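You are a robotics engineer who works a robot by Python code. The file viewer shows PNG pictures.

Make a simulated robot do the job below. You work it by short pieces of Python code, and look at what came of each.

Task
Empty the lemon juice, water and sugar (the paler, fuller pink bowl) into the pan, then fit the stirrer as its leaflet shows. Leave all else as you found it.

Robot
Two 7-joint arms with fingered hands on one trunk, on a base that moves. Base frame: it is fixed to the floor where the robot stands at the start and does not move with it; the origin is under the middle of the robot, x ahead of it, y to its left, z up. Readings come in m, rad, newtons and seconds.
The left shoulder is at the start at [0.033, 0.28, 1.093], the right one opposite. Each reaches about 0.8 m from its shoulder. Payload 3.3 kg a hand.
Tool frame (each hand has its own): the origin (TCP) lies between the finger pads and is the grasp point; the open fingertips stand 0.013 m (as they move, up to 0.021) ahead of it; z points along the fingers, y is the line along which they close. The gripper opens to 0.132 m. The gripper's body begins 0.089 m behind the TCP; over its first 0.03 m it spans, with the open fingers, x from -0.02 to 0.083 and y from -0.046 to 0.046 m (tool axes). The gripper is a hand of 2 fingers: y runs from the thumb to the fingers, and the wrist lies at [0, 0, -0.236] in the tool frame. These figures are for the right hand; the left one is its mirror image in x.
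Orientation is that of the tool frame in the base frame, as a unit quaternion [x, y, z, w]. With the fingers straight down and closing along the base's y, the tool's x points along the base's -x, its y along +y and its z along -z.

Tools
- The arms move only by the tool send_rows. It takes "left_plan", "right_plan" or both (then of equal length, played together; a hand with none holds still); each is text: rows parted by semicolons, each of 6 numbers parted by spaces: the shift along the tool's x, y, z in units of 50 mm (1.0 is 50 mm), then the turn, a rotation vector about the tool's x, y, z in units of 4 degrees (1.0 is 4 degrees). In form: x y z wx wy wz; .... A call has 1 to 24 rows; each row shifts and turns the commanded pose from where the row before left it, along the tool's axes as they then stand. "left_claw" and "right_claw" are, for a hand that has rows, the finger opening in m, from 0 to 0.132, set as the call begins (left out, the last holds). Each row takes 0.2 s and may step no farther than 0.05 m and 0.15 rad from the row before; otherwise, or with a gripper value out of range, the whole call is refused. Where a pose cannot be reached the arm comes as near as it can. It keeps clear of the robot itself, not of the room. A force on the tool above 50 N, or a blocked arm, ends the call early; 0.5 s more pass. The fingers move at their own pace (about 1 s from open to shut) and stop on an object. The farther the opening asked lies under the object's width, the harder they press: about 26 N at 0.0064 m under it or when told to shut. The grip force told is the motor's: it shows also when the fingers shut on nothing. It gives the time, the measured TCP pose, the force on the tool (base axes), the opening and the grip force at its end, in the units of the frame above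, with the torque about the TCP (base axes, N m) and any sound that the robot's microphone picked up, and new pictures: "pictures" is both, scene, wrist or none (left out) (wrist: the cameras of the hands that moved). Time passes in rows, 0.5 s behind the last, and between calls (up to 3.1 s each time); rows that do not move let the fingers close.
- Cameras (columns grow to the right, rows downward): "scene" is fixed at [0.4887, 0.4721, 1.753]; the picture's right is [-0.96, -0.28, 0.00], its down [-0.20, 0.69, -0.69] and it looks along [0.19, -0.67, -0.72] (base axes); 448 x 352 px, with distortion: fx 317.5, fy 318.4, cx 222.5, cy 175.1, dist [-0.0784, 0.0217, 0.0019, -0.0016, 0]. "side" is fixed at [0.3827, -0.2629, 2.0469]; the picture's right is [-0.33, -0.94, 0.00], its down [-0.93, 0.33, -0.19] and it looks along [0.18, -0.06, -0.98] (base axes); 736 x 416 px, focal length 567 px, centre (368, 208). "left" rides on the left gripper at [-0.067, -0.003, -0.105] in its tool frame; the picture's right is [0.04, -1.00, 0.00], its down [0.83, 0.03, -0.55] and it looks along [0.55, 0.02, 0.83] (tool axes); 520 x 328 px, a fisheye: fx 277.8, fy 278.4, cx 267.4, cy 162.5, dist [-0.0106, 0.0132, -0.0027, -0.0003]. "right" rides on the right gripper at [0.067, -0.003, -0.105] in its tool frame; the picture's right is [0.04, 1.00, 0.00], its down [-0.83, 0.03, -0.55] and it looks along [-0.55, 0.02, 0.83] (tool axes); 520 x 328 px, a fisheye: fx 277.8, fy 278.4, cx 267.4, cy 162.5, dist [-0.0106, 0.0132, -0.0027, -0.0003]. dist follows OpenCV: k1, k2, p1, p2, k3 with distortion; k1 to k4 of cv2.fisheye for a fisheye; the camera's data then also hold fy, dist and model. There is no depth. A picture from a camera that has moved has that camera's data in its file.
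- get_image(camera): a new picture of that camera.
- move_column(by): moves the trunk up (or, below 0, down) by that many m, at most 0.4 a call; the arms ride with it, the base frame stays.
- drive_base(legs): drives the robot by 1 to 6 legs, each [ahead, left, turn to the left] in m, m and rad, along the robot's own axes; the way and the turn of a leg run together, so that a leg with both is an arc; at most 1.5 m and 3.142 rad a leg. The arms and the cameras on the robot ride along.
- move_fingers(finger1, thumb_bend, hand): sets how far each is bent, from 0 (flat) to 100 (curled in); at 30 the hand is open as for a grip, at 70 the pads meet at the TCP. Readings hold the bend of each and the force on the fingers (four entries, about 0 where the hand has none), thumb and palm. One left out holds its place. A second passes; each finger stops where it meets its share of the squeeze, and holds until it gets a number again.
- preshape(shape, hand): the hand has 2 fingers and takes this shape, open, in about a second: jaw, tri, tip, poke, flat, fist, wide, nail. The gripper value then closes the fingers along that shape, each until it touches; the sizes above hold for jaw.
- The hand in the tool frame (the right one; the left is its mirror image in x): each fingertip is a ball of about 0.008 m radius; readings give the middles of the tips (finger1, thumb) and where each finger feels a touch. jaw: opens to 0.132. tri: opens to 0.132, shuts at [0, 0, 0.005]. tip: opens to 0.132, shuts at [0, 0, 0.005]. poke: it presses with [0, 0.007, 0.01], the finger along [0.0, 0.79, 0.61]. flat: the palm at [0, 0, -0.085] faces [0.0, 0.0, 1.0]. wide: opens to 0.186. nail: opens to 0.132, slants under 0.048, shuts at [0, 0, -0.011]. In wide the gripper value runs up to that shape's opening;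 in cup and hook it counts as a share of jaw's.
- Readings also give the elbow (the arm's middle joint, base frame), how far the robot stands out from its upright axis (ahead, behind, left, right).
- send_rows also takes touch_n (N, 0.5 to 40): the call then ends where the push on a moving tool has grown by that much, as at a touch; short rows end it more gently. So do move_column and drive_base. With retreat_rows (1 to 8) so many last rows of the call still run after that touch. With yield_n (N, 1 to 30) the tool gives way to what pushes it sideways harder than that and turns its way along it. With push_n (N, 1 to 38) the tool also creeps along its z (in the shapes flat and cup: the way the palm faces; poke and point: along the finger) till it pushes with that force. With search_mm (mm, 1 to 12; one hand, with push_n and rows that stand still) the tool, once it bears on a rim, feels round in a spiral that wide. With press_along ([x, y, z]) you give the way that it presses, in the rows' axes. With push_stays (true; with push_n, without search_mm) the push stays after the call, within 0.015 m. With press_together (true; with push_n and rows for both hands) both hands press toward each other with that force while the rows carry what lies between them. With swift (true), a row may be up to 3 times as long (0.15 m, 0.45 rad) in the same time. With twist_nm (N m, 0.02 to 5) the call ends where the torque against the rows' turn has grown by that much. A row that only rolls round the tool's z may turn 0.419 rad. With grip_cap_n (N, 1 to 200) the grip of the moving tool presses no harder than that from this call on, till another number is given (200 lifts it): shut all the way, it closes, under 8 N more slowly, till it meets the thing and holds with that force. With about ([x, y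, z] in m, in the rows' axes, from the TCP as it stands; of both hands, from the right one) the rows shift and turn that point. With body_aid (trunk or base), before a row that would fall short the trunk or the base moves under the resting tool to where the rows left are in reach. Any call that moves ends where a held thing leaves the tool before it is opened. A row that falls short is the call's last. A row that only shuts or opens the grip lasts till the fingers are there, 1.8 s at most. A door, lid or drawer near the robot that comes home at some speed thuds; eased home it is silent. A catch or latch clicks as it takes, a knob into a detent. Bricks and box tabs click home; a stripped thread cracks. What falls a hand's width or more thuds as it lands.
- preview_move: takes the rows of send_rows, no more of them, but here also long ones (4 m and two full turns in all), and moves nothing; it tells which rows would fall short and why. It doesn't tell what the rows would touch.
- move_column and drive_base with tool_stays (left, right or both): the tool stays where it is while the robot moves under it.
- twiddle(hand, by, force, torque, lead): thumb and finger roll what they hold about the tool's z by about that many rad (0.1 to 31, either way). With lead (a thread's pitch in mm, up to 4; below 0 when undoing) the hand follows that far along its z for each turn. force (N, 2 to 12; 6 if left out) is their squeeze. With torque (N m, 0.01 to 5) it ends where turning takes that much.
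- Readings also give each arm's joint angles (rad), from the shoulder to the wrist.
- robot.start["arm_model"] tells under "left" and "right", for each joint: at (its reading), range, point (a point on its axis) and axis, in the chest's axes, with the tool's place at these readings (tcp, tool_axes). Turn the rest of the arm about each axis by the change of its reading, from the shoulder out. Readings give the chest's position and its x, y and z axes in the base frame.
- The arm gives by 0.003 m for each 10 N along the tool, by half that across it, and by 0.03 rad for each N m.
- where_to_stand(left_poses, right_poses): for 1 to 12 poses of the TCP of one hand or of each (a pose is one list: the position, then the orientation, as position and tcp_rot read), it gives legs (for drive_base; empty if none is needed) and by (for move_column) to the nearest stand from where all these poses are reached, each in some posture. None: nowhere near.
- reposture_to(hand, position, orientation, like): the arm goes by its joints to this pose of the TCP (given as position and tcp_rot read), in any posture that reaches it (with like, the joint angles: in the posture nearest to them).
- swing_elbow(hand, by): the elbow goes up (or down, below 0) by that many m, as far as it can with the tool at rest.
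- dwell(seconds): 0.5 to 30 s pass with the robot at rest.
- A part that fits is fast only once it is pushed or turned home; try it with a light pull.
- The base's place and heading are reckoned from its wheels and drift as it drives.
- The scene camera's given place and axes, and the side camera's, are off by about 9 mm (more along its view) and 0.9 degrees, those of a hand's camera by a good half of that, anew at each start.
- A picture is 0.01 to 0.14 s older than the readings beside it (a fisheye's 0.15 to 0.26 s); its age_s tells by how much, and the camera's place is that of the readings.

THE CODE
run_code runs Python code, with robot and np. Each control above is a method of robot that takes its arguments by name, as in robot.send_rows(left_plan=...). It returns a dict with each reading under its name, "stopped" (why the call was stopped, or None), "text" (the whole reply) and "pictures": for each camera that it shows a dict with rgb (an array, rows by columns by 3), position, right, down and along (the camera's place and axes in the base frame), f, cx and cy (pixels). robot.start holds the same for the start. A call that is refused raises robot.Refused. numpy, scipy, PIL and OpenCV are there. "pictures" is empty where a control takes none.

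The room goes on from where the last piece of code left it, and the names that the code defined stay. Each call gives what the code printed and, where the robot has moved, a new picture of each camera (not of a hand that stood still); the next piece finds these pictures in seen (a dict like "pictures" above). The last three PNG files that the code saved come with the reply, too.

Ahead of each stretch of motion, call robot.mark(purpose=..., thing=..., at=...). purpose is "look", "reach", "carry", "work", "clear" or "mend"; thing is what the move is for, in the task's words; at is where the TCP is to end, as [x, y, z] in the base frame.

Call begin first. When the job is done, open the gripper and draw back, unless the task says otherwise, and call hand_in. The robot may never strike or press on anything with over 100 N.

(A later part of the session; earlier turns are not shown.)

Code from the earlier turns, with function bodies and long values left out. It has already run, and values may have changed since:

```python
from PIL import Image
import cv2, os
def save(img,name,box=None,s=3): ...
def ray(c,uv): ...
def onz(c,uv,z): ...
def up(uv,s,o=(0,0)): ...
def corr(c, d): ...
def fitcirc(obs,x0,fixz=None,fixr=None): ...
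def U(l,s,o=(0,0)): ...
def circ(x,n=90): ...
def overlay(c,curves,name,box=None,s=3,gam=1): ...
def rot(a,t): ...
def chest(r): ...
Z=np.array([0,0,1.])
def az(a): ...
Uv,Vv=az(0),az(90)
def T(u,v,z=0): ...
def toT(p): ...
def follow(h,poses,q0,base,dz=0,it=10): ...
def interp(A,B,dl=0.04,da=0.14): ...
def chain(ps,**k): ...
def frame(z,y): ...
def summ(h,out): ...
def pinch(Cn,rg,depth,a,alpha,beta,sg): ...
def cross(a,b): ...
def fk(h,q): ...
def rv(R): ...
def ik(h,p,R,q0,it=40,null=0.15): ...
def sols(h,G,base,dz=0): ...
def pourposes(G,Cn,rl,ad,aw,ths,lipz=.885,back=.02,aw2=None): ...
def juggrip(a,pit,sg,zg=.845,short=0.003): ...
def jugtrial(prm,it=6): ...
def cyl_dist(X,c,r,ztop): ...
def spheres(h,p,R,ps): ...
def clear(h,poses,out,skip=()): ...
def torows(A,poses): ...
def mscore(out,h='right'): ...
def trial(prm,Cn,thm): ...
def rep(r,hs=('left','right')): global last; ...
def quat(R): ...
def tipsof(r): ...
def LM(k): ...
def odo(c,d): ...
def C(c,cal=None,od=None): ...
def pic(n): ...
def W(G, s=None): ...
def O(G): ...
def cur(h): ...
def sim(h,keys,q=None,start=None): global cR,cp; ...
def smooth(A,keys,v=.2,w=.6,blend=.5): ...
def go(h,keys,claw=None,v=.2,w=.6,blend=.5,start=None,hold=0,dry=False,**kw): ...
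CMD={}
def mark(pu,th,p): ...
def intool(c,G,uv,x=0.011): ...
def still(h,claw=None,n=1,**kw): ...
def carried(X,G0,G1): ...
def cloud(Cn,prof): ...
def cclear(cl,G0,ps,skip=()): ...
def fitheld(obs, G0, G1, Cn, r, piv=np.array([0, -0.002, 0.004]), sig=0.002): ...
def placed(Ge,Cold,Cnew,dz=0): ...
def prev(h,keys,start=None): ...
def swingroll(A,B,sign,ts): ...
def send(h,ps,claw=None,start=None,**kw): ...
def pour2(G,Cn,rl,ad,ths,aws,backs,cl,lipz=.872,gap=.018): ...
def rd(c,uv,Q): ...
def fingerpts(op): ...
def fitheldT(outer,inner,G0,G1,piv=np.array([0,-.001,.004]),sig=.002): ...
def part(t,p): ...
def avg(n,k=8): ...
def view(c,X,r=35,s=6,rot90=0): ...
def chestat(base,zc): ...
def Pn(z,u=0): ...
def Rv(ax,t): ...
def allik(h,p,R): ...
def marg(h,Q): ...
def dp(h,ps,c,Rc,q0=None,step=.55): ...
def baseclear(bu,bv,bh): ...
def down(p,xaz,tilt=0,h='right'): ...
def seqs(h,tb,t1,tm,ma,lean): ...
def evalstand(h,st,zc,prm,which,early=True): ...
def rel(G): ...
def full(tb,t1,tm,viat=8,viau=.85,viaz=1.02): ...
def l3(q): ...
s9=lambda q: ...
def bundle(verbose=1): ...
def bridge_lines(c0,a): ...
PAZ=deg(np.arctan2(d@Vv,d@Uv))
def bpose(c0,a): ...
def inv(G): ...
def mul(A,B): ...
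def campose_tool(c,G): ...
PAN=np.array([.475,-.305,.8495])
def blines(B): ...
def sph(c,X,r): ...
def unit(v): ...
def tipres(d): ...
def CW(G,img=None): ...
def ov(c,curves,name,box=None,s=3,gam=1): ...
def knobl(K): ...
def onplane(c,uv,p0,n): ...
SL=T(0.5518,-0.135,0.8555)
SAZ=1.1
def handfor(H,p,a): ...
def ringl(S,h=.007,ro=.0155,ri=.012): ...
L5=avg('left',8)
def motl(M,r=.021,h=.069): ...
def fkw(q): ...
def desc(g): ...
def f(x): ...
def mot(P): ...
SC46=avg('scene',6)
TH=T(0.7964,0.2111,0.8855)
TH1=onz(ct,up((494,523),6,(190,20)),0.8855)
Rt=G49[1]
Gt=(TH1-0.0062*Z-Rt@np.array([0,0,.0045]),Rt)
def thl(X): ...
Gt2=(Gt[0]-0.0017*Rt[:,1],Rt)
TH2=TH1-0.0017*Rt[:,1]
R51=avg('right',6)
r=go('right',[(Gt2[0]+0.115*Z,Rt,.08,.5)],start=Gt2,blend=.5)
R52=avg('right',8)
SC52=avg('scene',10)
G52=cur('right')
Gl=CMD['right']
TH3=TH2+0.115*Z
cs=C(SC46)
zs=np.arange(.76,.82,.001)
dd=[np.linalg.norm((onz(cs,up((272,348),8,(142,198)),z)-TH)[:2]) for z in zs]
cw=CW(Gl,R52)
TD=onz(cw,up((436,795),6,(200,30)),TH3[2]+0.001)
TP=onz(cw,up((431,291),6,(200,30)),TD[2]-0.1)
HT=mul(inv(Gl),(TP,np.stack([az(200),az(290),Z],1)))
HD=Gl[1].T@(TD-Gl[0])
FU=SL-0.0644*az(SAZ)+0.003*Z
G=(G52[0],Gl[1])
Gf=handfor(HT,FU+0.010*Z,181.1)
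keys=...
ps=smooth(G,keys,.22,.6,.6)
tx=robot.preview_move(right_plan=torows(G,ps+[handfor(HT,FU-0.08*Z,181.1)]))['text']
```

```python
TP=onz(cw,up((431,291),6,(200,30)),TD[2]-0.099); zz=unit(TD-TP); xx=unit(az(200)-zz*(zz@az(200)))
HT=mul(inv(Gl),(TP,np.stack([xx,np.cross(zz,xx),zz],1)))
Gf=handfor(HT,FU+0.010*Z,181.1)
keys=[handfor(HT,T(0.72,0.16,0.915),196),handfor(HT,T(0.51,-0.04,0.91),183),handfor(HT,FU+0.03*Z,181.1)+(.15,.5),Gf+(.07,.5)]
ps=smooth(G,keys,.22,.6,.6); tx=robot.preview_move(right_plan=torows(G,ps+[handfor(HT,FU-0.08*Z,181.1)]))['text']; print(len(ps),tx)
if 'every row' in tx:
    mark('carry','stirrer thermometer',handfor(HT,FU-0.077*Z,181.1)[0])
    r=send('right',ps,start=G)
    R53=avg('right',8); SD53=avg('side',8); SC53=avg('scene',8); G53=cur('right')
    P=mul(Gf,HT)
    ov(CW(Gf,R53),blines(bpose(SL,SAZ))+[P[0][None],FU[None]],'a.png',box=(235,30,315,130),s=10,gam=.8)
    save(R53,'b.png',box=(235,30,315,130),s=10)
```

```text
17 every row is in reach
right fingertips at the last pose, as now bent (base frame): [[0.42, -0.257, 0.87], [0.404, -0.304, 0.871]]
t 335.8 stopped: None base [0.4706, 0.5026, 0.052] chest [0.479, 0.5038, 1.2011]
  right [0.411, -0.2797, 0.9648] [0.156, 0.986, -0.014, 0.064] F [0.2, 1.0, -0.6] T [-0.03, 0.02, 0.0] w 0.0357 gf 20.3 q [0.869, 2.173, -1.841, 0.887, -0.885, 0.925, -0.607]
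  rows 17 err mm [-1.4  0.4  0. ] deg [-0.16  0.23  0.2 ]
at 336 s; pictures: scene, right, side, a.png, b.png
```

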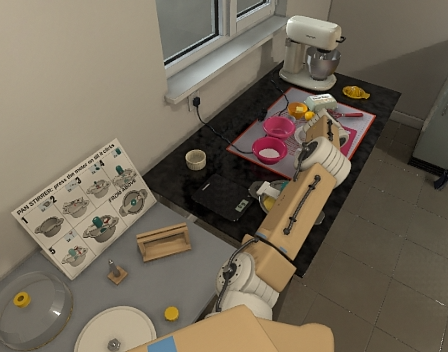

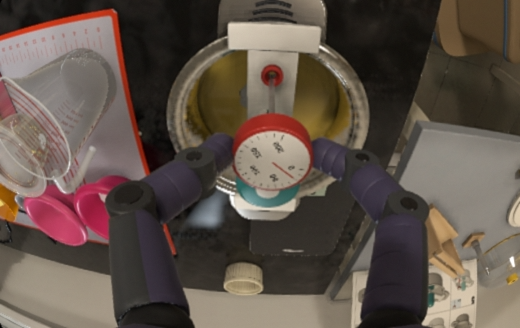

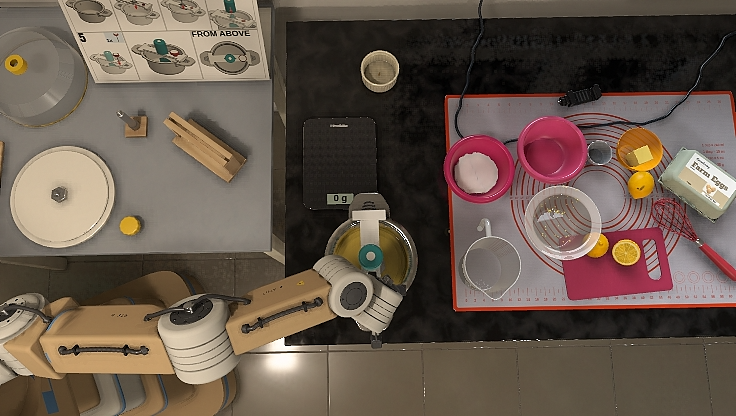

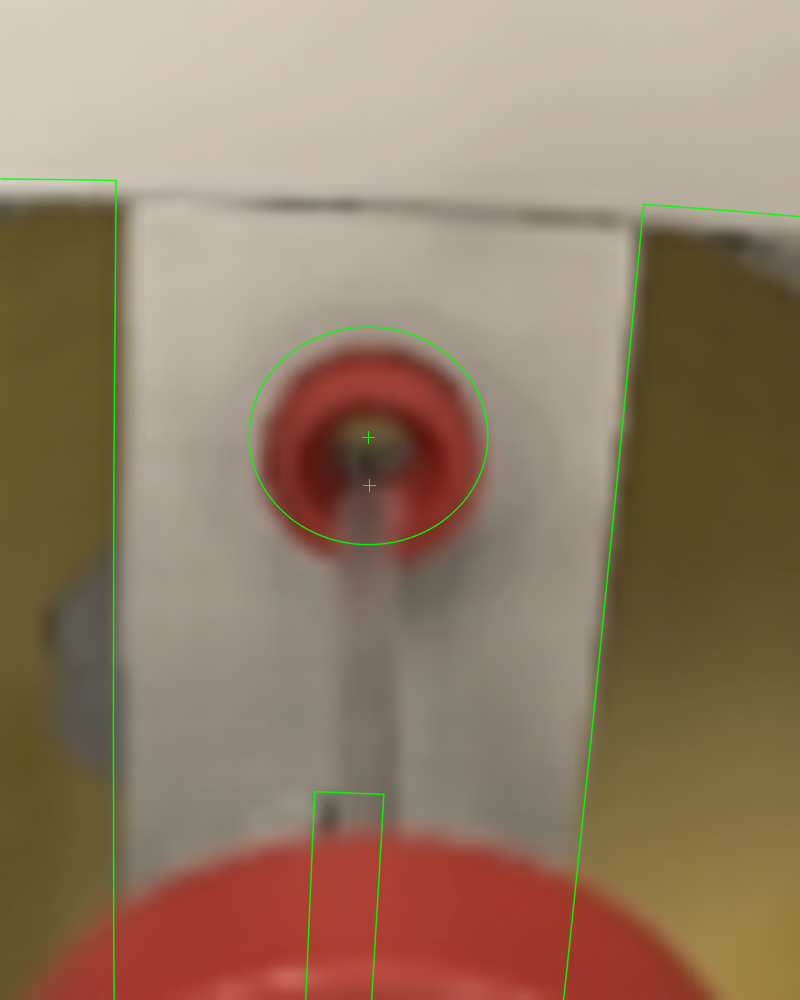

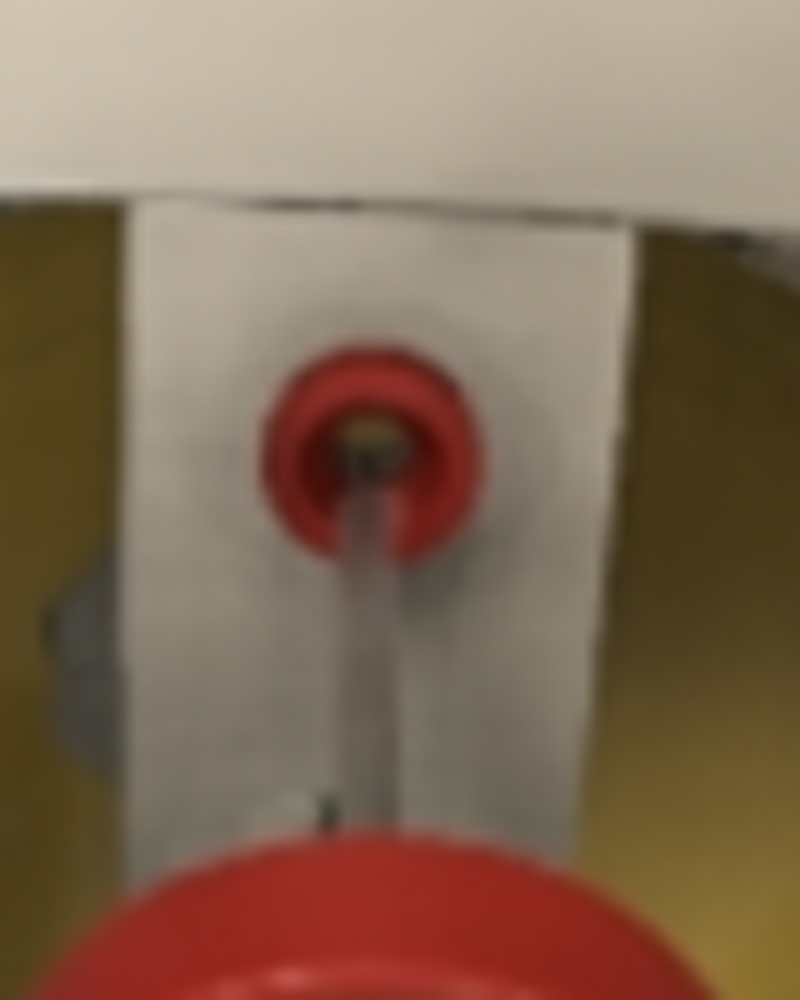

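```python
d_=0.0018*Uv+0.0003*Vv
ps=[(Gf[0]+d_-Z*z,Gf[1]) for z in np.arange(0.004,0.0951,0.005)]
mark('carry','stirrer thermometer',Gf[0]+d_-0.087*Z)
r=send('right',ps,start=Gf,touch_n=3)
R54=avg('right',6); G54=cur('right'); P=mul(G54,HT); print(toT(P[0]),toT(G54[0]+G54[1]@HD),r['right_finger forces'],r.get('heard'))
save(R54,'a.png',box=(160,20,390,260),s=4)
```

```text
t 340.1 stopped: stopped in row 19 (right hand): the force on the tool changed by as much as was asked; the commanded pose now lies on the row's line, as far along as the tool got base [0.4706, 0.5026, 0.052] chest [0.479, 0.504, 1.2011]
  right [0.4129, -0.2806, 0.8793] [0.157, 0.985, -0.015, 0.064] F [0.5, -0.2, 1.8] T [0.01, -0.02, -0.02] w 0.0357 gf 20.3 q [1.171, 2.082, -2.101, 0.855, -0.778, 0.787, -0.567]
  rows 19 err mm [-1.3 -0.1  8.5] deg [-0.27  0.24  0.06]
   ["stopped in row 19 (right hand): the force on the tool changed by as much as was asked; the commanded pose now lies on the row's line, as far along as the tool got"]
[ 0.4878 -0.137   0.783 ] [ 0.4881 -0.1365  0.8821] [18.3, 0.1, 0.1, 0.0, 18.4, 0.0] None
at 340 s; pictures: scene, right, side, a.png
```

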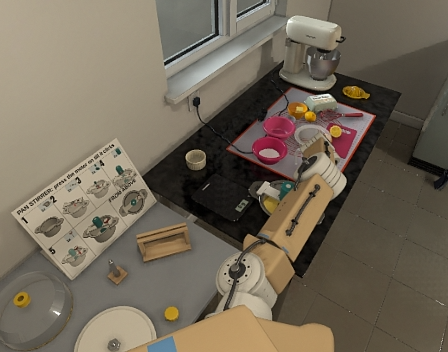

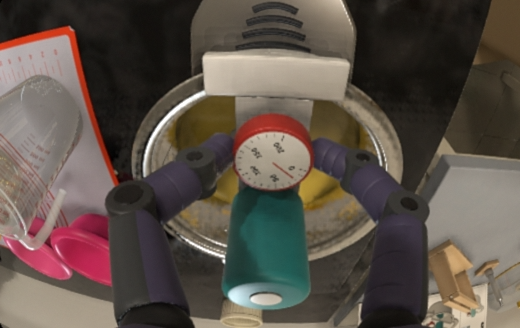

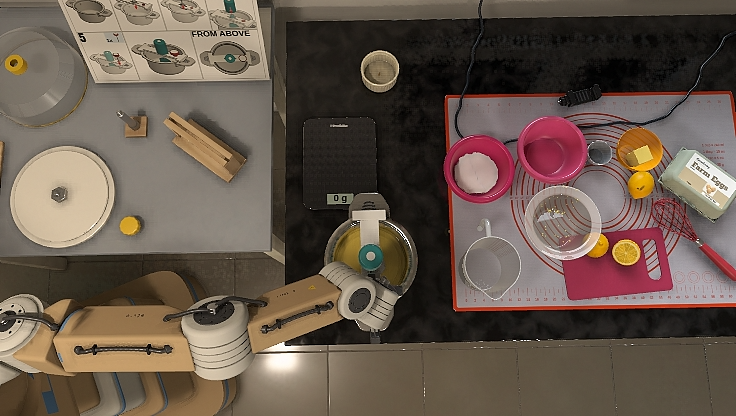

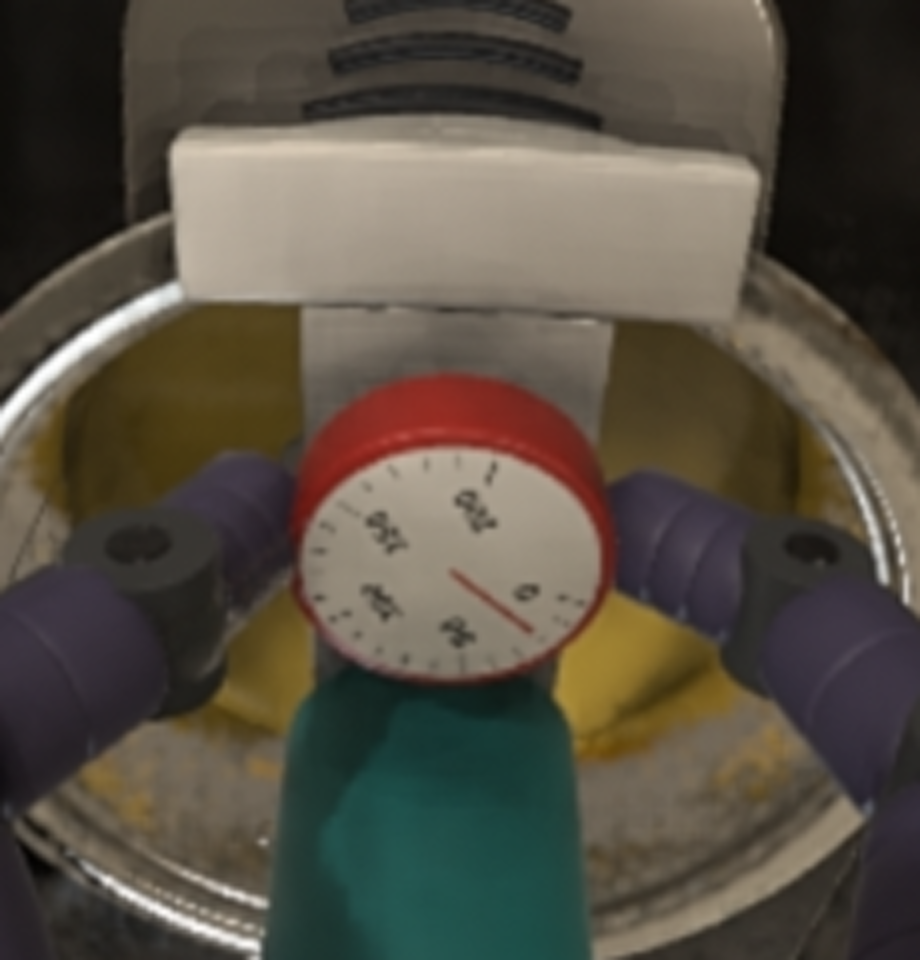

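```python
G=G54
ps=[G,G]+[(G[0]+Z*z-Uv*u,G[1]) for z,u in ((0.008,0),(0.028,0.001),(0.055,0.003),(0.08,0.006))]
Gend=down(T(0.52,0.03,1.03),183,10)
print(robot.preview_move(right_plan=torows(G,ps+[Gend]))['text'])
mark('clear','stirrer thermometer',ps[-1][0])
r=send('right',ps,claw=0.065,start=G,grip_cap_n=200)
R55=avg('right',6); G55=cur('right')
save(R55,'a.png',box=(130,0,420,200),s=4)
```

```text
every row is in reach
right fingertips at the last pose, as now bent (base frame): [[0.507, -0.111, 1.026], [0.493, -0.159, 1.027]]
t 342.7 stopped: None base [0.4706, 0.5026, 0.052] chest [0.4791, 0.504, 1.2011]
  right [0.4081, -0.28, 0.9609] [0.156, 0.986, -0.015, 0.064] F [-0.6, -0.8, 1.1] T [0.0, -0.04, -0.01] w 0.0644 gf 0.1 q [0.881, 2.173, -1.862, 0.895, -0.857, 0.92, -0.592]
  rows 6 err mm [ 0.9 -1.4  1.6] deg [-0.01  0.01  0.13]
at 343 s; pictures: scene, right, side, a.png
```

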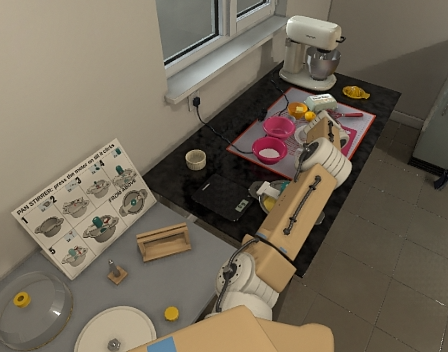

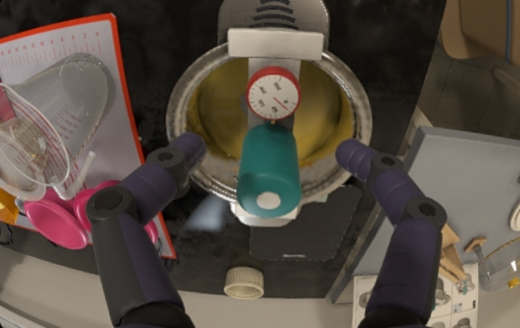

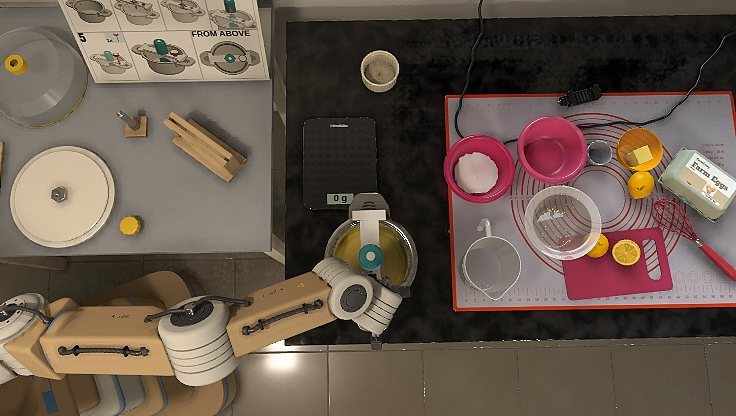

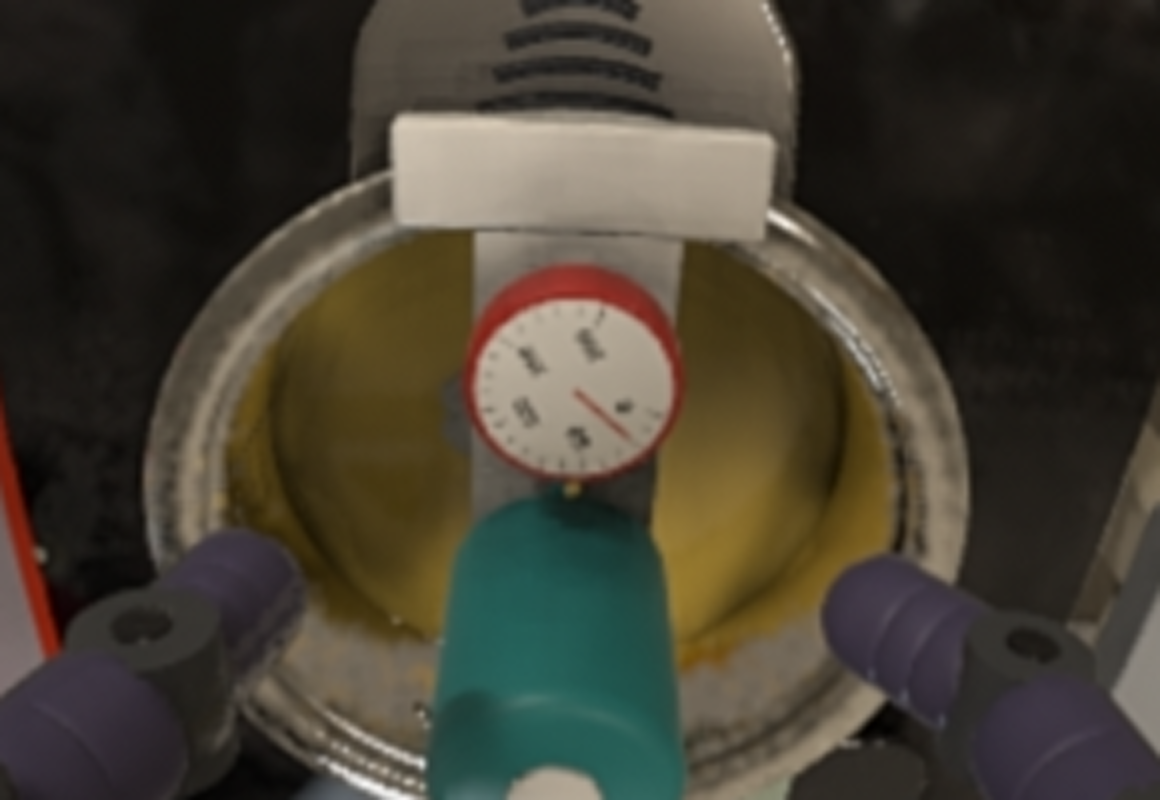

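```python
Gend=down(T(0.56,0.07,1.04),185,10)
mark('clear','stirrer',Gend[0])
r=go('right',[(G55[0]+0.04*Z+0.03*Vv,G55[1]),Gend],claw=0.132,v=.2,blend=.5)
SD56=avg('side',8); SC56=avg('scene',8); R56=avg('right',4)
s0=robot.start['pictures']['side']['rgb']
Image.fromarray(np.vstack([cv2.resize(i_,None,fx=2,fy=2,interpolation=cv2.INTER_CUBIC) for i_ in (s0,SD56['rgb'])])).save('a.png')
overlay(SD56,blines(bpose(Pn(0.8555),PAZ))[:1]+[circ([*PAN,.0999])],'b.png',box=(305,185,435,335),s=7,gam=.8)
Image.fromarray(np.hstack([cv2.resize(SC56['rgb'][155:245,240:335],None,fx=8,fy=8,interpolation=cv2.INTER_CUBIC),cv2.resize(SC56['rgb'][180:270,65:160],None,fx=8,fy=8,interpolation=cv2.INTER_CUBIC)])).save('c.png')
```

```text
t 345.1 stopped: None base [0.4706, 0.5026, 0.052] chest [0.4791, 0.5045, 1.202]
  right [0.5497, -0.1097, 1.0392] [0.126, 0.988, -0.01, 0.087] F [-0.1, 0.1, 0.4] T [0.02, -0.04, -0.05] w 0.1316 gf 0.0 q [1.042, 2.567, -1.091, 2.018, -1.3, 0.489, -0.019]
  rows 9 err mm [-0.7  0.2 -0.8] deg [ 0.11 -0.08 -0.31]
   ["right joints allow a turn about the tool's z of: [2.967, -2.967]"]
at 345 s; pictures: scene, right, side, a.png, b.png, c.png
```

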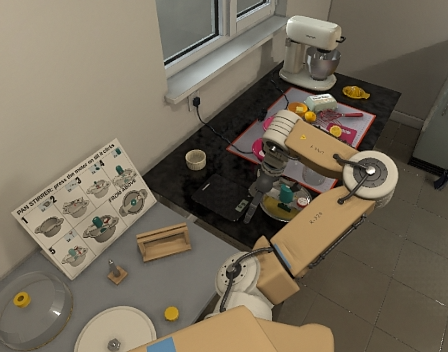

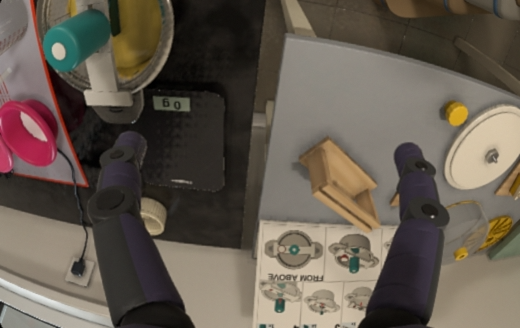

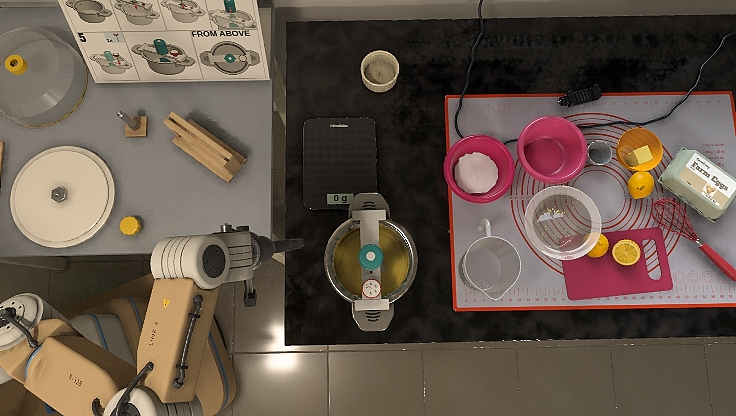

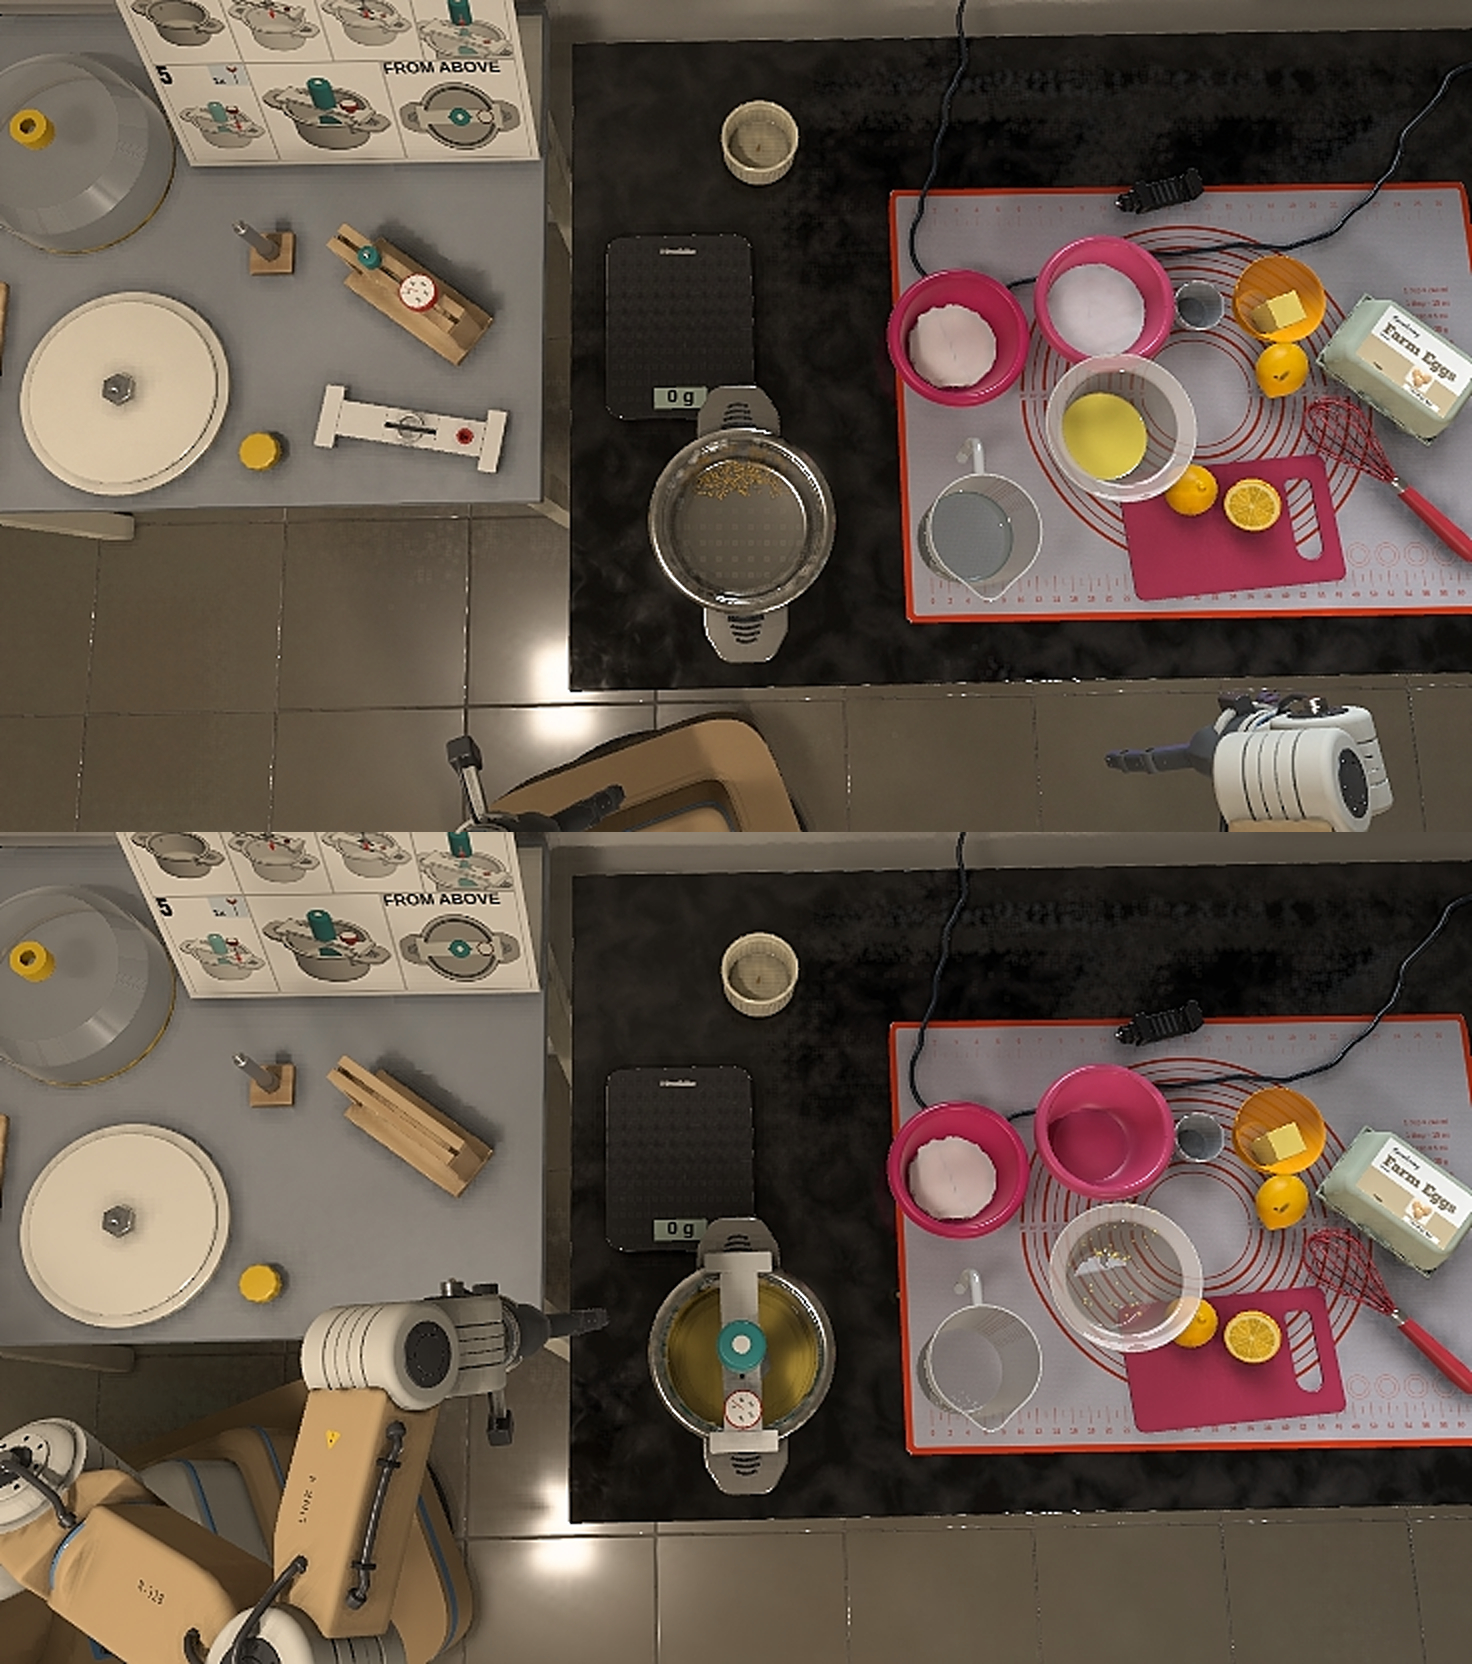

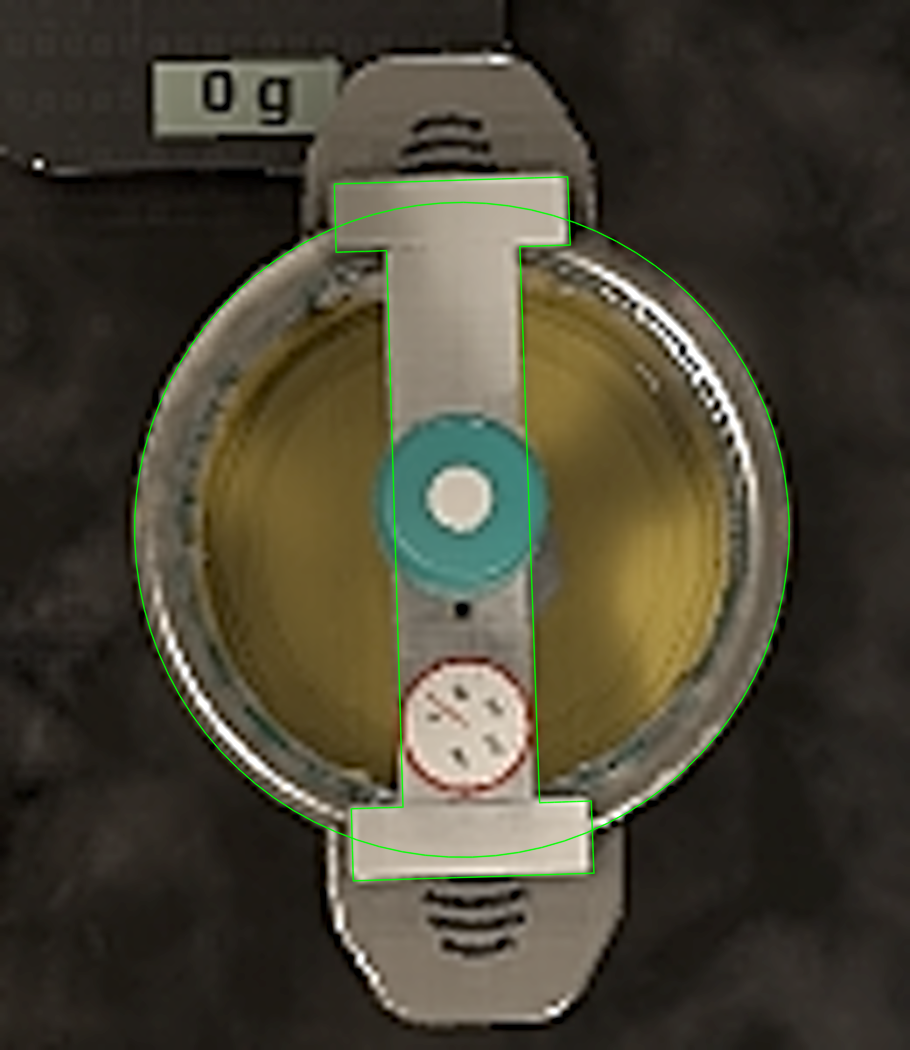

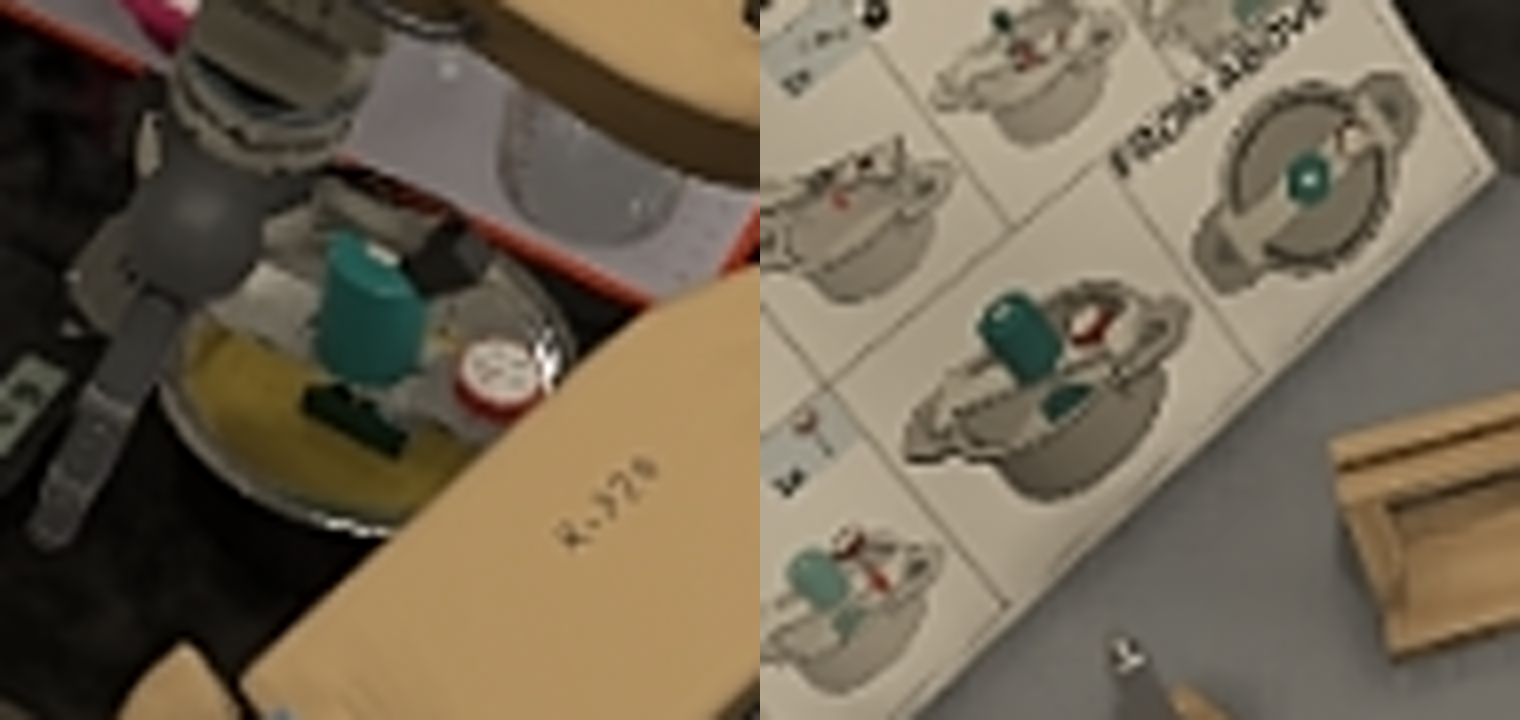

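```python
L8=avg('left',6)
Image.fromarray(np.hstack([cv2.resize(i_['rgb'][0:190,0:190],None,fx=4,fy=4,interpolation=cv2.INTER_CUBIC) for i_ in (L5,L8)])).save('a.png')
```

```text
at 345 s; pictures: a.png
```

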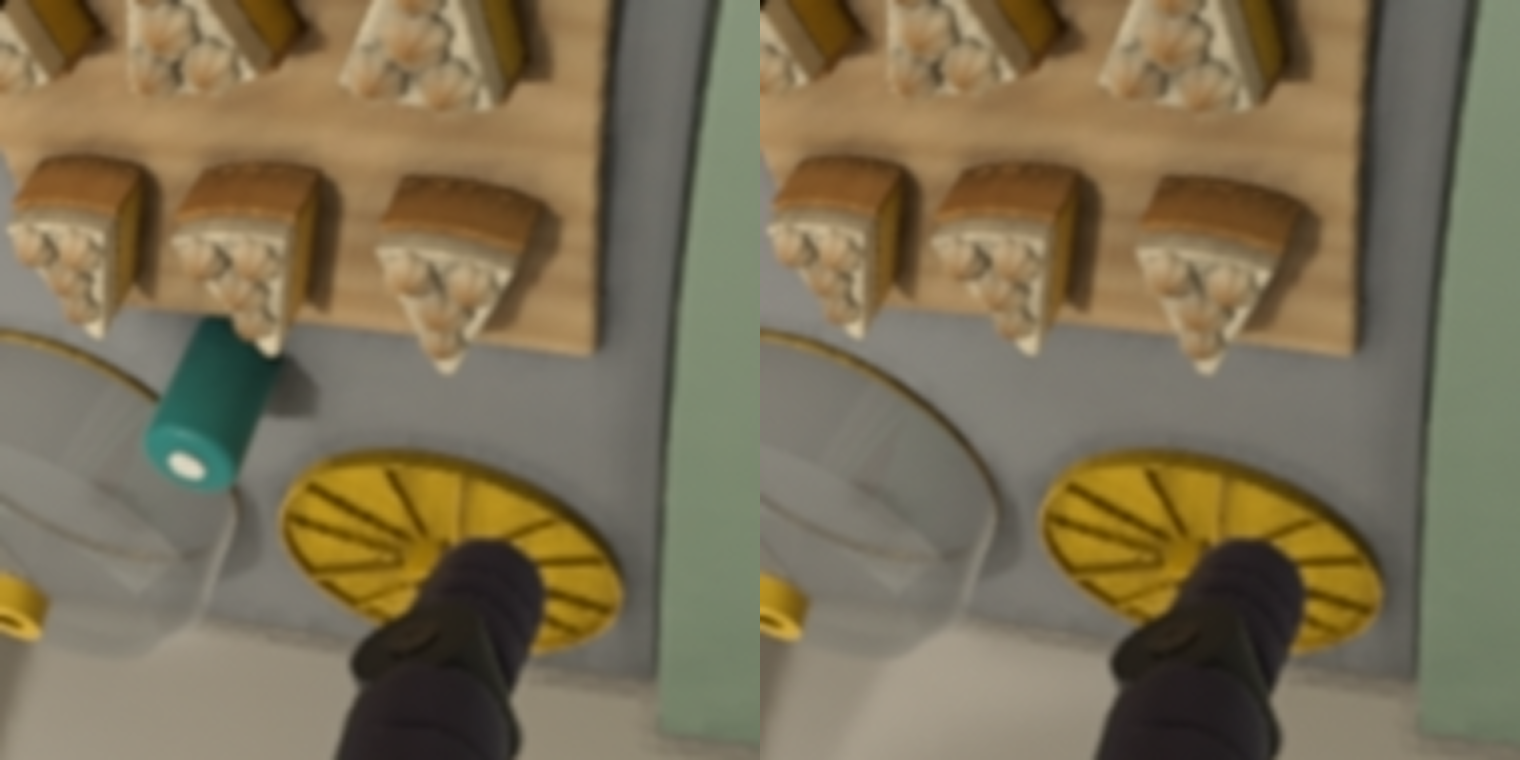

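Request:
hand_in()

```text
Handed in.
```

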